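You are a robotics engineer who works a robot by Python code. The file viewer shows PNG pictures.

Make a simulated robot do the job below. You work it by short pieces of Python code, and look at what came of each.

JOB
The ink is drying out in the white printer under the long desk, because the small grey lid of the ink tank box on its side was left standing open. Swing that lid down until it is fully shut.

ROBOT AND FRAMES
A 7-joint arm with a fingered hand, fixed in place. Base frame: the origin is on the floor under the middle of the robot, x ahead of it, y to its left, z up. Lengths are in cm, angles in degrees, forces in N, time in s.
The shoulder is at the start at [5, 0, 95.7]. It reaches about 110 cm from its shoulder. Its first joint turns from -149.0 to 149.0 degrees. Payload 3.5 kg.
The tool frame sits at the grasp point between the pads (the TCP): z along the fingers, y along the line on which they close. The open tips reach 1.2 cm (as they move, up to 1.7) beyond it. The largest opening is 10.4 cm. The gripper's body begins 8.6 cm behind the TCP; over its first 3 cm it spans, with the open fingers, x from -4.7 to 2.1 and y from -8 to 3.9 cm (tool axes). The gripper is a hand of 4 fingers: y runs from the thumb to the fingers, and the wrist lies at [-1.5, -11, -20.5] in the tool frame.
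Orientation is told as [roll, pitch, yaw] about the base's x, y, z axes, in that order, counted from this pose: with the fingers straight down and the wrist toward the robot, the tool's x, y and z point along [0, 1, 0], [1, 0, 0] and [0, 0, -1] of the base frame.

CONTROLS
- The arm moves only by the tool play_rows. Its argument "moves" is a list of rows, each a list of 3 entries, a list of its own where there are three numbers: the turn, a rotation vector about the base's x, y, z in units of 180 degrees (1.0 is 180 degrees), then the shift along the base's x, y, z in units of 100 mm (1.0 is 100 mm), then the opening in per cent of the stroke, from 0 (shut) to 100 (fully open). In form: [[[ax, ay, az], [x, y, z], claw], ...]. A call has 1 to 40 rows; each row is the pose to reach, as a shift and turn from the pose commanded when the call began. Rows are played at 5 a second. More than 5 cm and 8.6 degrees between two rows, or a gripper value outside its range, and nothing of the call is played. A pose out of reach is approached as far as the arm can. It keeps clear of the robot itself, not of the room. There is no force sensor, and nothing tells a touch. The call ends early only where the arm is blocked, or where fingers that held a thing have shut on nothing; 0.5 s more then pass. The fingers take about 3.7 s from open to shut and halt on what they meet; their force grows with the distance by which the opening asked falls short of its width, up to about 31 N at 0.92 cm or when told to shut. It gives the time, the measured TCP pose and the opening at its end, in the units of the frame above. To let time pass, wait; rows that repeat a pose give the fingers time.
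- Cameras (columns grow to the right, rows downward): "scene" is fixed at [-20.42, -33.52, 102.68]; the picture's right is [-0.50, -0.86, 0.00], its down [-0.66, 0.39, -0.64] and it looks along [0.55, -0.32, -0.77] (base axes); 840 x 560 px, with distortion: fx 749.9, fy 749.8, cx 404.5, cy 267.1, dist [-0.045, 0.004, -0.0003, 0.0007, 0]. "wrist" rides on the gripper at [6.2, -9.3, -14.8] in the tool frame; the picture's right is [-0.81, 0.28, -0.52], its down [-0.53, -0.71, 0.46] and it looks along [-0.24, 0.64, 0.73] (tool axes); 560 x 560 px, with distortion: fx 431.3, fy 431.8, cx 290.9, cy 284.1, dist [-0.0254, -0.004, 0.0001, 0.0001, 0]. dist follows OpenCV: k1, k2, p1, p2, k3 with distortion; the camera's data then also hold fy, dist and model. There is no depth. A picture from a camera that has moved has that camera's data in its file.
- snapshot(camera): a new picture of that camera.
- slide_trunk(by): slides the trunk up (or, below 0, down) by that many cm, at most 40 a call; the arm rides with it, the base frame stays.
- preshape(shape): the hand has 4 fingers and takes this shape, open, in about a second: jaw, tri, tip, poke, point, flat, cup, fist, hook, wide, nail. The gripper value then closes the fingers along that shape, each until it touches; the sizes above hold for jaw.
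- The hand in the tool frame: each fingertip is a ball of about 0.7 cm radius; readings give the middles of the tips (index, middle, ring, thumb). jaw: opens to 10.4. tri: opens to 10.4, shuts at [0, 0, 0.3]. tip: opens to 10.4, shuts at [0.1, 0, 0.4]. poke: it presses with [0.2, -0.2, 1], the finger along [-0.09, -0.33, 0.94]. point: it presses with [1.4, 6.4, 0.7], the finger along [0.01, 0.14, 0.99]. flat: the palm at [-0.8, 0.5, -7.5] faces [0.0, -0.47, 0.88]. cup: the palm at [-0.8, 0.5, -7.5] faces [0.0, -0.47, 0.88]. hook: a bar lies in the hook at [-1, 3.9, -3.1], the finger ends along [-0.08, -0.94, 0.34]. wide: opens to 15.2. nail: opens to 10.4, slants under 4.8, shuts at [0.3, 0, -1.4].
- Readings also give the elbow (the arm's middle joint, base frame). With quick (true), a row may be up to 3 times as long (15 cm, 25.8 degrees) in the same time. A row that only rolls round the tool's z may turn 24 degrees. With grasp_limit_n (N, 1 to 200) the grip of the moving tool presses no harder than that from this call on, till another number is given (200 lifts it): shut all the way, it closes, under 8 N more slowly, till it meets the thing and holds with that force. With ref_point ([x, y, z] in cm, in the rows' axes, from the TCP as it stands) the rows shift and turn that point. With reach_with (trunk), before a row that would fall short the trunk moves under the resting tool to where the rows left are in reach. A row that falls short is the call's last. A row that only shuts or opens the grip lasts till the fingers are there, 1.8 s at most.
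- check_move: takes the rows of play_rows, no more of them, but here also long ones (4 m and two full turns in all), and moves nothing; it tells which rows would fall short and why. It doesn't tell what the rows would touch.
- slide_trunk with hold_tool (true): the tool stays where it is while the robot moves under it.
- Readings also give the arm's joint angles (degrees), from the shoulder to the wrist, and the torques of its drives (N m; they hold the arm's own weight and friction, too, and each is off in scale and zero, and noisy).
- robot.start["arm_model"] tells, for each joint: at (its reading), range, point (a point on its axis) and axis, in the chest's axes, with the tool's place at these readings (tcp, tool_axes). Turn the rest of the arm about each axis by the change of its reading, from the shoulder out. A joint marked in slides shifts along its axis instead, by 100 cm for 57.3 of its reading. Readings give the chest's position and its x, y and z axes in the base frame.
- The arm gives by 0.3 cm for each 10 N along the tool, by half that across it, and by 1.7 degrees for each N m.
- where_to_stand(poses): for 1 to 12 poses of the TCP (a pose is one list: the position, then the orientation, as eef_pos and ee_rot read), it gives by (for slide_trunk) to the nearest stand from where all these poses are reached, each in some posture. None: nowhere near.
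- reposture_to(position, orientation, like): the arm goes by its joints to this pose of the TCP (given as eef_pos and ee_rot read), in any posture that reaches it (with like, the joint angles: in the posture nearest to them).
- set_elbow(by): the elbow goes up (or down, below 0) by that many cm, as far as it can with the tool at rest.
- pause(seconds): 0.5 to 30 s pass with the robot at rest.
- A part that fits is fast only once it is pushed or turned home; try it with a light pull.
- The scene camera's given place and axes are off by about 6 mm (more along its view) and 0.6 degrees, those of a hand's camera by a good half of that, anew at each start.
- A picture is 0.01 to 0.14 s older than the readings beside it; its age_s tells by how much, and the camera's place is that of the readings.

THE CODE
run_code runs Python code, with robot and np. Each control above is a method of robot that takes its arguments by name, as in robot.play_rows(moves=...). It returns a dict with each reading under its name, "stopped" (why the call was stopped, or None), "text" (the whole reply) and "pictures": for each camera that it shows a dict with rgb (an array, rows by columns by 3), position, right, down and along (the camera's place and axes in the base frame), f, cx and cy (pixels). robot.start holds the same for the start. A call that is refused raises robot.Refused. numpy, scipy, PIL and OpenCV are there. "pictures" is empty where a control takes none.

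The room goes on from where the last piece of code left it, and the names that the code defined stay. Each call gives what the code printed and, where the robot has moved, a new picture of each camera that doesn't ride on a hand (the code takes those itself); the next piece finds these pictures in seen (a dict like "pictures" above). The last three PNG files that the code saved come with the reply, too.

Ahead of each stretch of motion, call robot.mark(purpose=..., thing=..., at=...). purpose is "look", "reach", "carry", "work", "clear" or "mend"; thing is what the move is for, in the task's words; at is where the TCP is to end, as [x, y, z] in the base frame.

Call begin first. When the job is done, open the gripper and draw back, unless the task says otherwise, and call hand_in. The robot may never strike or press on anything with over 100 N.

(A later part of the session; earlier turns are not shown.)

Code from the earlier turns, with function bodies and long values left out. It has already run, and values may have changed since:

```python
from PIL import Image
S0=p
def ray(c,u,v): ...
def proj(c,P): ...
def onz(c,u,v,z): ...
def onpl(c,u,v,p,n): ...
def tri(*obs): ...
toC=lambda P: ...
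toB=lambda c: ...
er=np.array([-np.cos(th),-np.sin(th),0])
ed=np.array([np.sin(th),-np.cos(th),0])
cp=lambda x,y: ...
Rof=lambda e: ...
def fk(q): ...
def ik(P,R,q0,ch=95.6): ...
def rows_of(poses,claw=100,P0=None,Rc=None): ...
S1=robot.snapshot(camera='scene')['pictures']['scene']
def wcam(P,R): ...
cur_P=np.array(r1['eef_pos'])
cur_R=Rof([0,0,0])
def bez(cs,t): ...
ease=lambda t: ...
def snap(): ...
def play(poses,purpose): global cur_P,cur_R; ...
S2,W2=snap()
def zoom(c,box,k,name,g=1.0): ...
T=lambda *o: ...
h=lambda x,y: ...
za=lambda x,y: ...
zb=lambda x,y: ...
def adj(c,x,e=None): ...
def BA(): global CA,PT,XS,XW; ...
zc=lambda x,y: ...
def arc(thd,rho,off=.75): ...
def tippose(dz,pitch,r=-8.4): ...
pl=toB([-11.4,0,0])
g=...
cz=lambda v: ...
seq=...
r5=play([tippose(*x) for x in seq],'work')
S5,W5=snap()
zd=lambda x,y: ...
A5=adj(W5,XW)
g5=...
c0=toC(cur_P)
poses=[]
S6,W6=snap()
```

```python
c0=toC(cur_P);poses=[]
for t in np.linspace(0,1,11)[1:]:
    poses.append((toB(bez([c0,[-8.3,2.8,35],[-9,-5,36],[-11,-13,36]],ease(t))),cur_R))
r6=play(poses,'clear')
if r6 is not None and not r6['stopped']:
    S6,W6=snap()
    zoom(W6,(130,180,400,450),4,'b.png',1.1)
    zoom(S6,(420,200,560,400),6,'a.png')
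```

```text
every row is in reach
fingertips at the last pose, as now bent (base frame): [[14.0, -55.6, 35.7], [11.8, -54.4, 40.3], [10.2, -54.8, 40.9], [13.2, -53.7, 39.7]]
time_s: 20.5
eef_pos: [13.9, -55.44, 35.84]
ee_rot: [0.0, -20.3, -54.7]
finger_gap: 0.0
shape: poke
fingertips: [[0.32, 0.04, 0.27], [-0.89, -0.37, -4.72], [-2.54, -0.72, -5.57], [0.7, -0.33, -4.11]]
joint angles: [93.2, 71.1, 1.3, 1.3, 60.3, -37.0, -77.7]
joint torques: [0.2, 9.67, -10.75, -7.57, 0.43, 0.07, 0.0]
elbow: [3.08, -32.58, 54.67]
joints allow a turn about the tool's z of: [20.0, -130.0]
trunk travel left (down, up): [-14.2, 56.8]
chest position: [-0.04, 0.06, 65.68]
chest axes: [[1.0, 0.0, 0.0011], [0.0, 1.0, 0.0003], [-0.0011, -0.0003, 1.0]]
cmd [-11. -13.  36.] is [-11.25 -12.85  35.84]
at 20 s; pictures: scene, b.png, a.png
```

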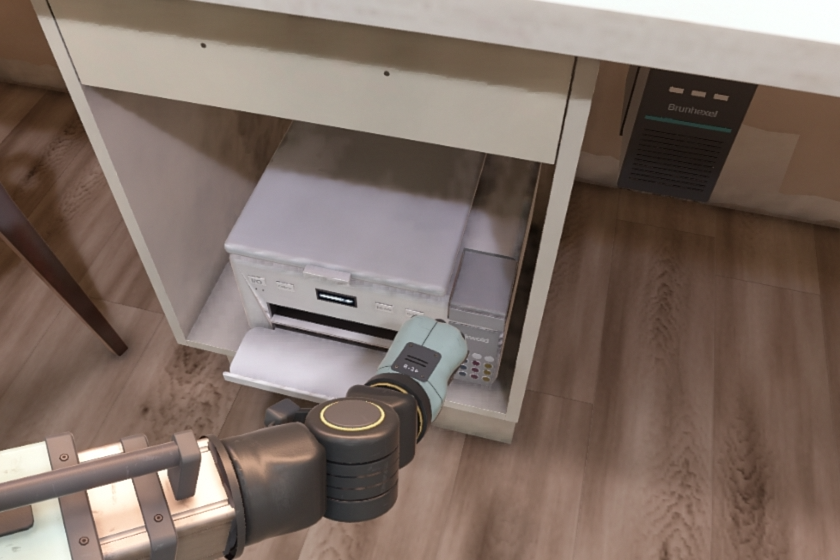

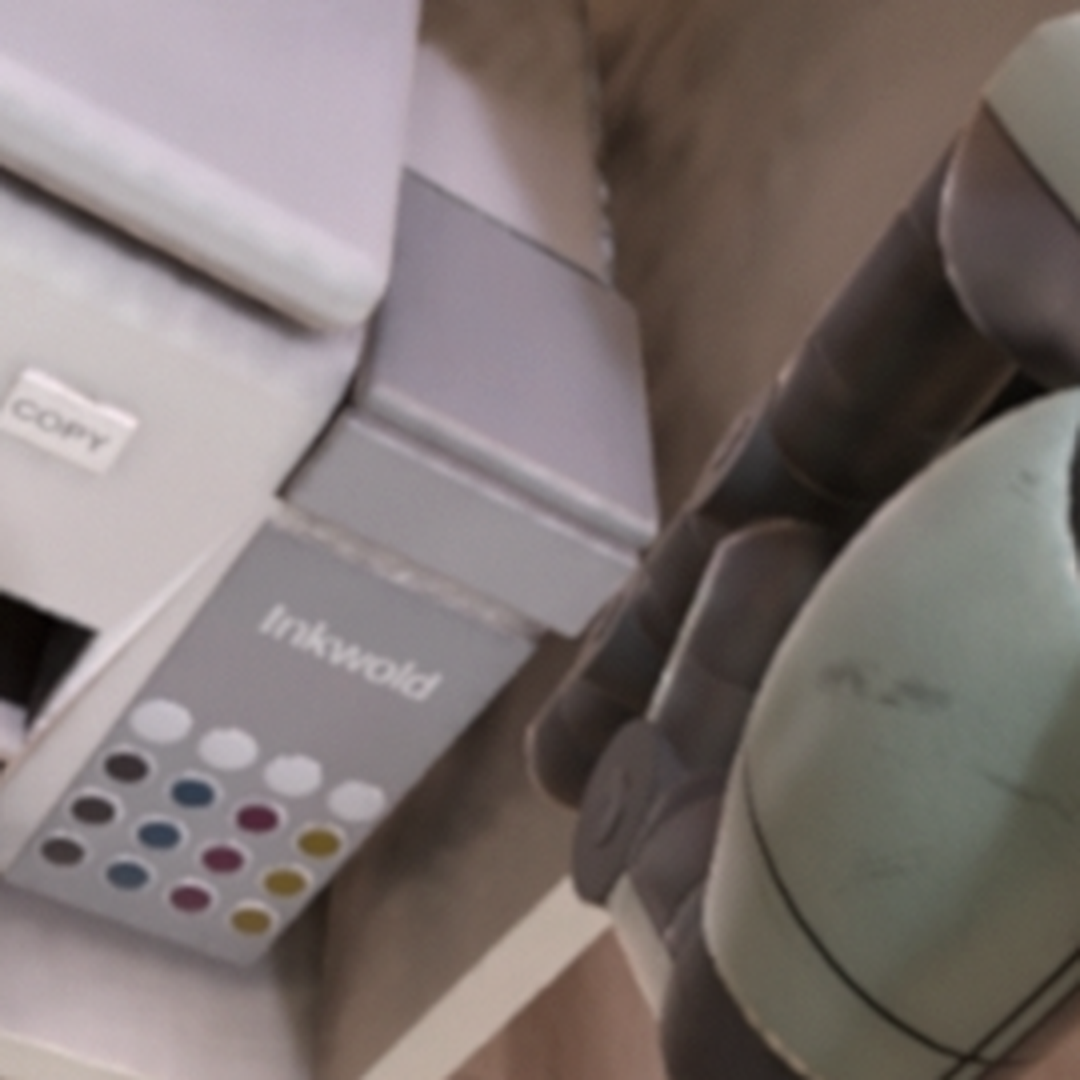

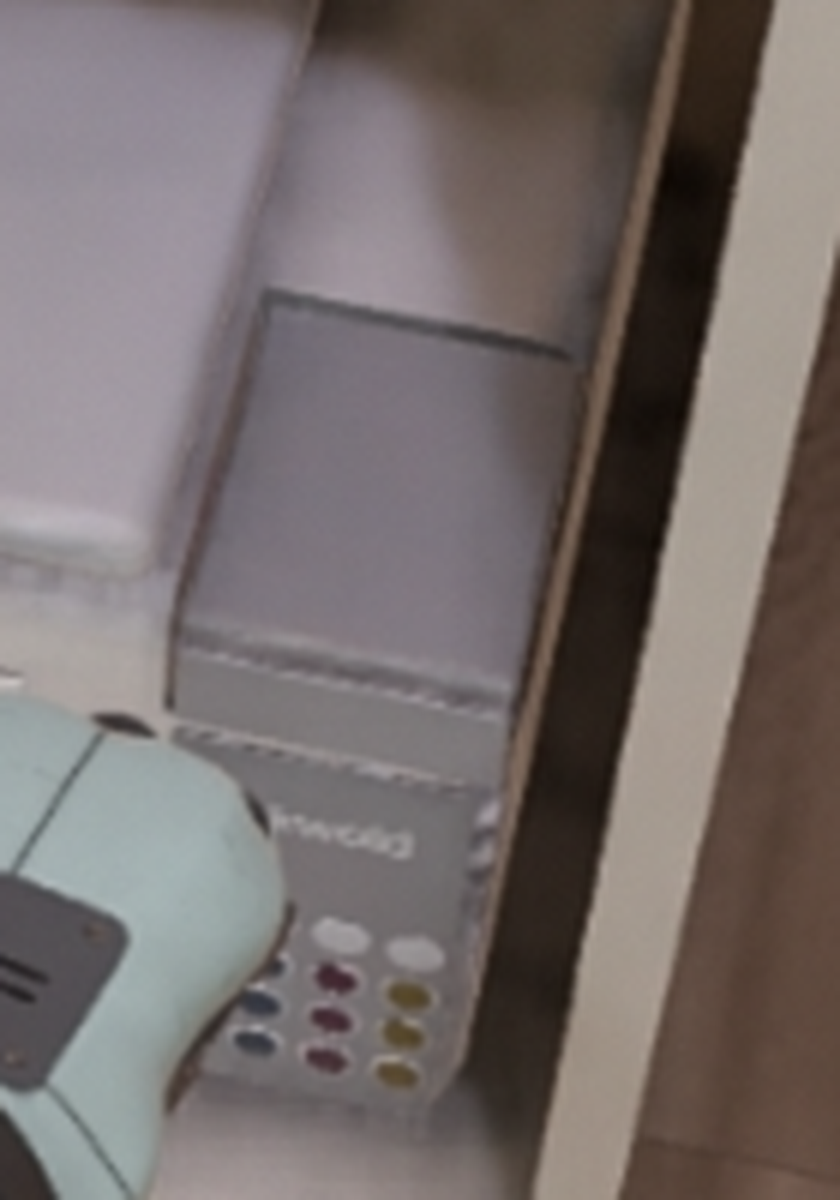

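```python
ze=lambda x,y:(130+(x+.5)/4-.5,180+(y+.5)/4-.5)
A6=adj(W6,XW);pr=toB([-4.45,0,0])
a=toC(onpl(A6,*ze(634,310),pr,er));b=toC(onpl(A6,*ze(657,520),pr,er));print(a,b,'tilt',np.degrees(np.arctan2(b[2]-a[2],a[1]-b[1])),'lip',toC(onpl(A6,*ze(573,639),pr,er)))
robot.mark(purpose='clear',thing='grey lid of the ink tank box',at=[round(float(v),1) for v in cur_P])
r7=robot.preshape(shape='jaw');print(r7['finger_gap'],r7['stopped'])
S7,W7=snap()
Image.fromarray(np.vstack([c['rgb'][265:315,235:435] for c in (S0,S1,S2,S5,S6,S7)])).resize((1000,1500),Image.LANCZOS).save('a.png')
zoom(W7,(0,0,560,560),2,'b.png')
```

```text
[-4.45 10.54 28.73] [-4.45  2.33 28.79] tilt 0.4480888018112391 lip [-4.45  1.54 25.59]
9.58 None
at 21 s; pictures: scene, a.png, b.png
```

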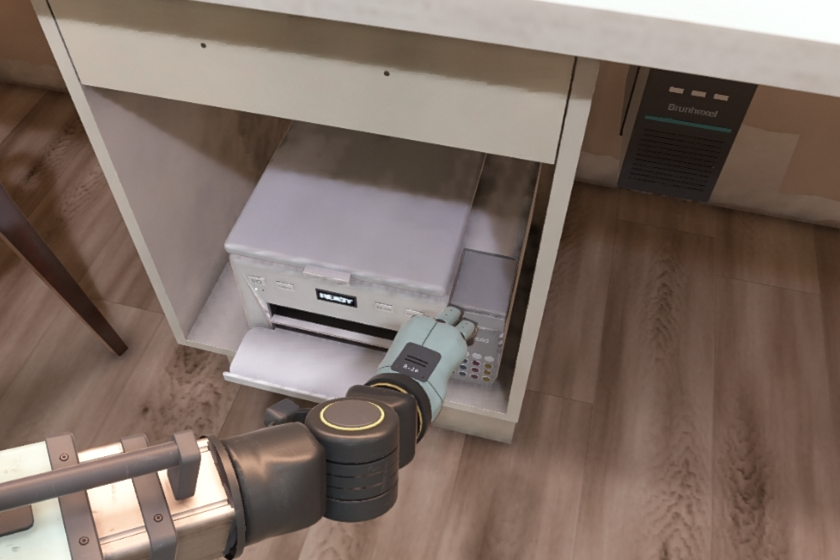

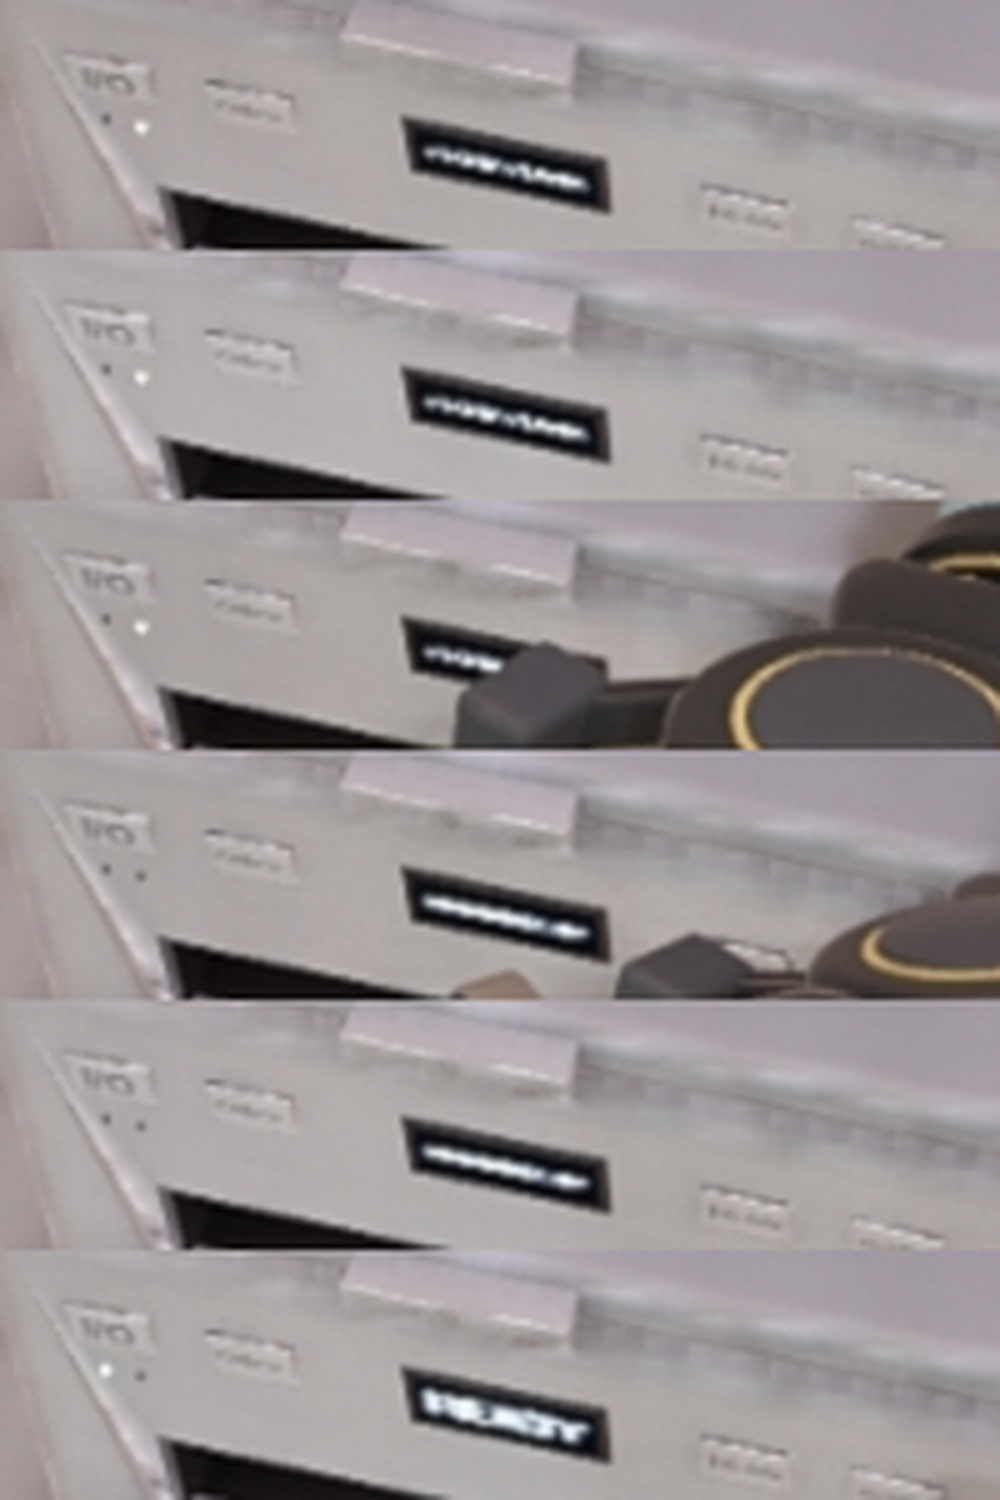

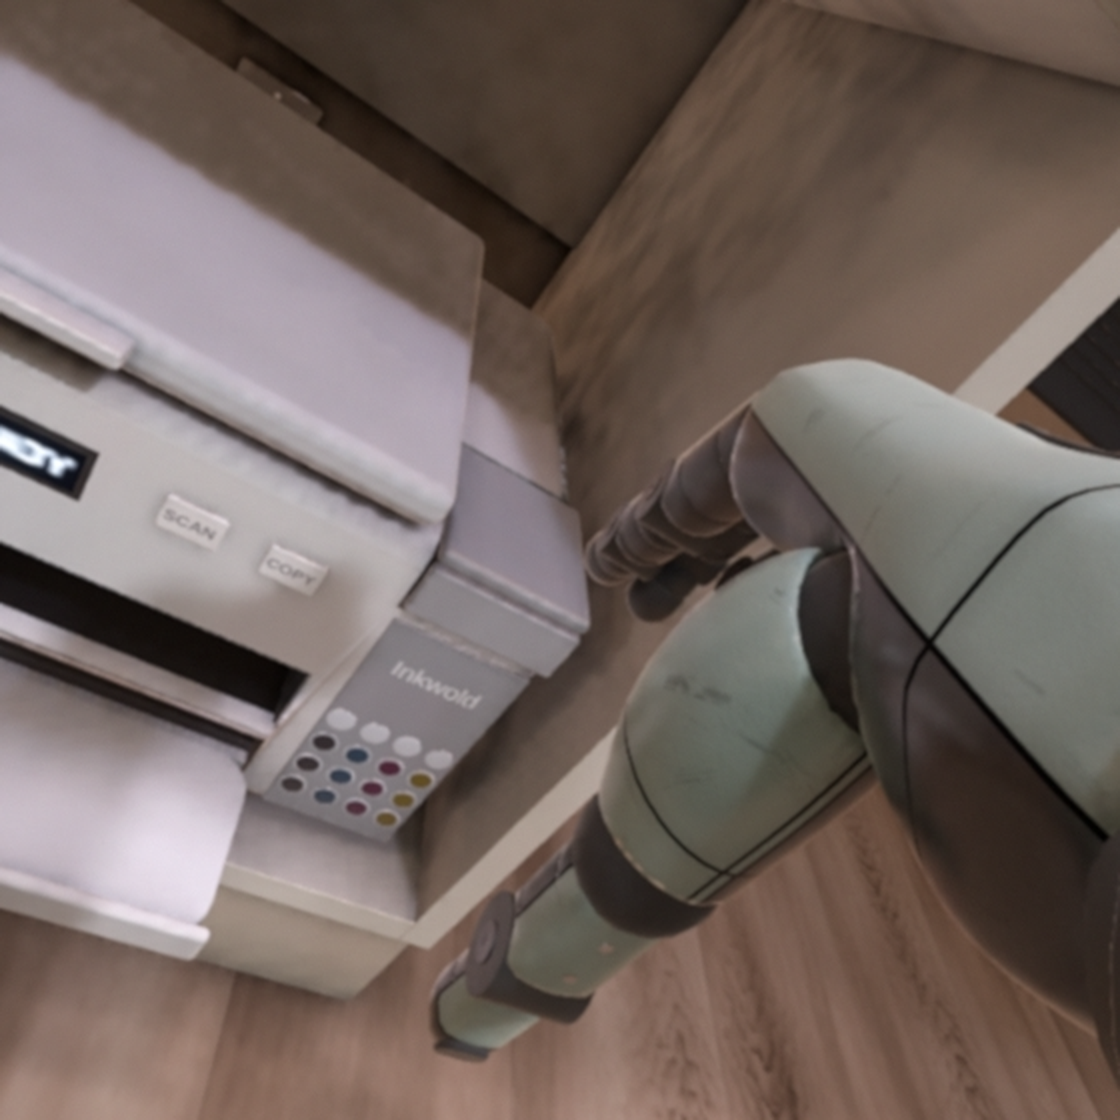

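Request:
hand_in()

```text
Handed in.
```

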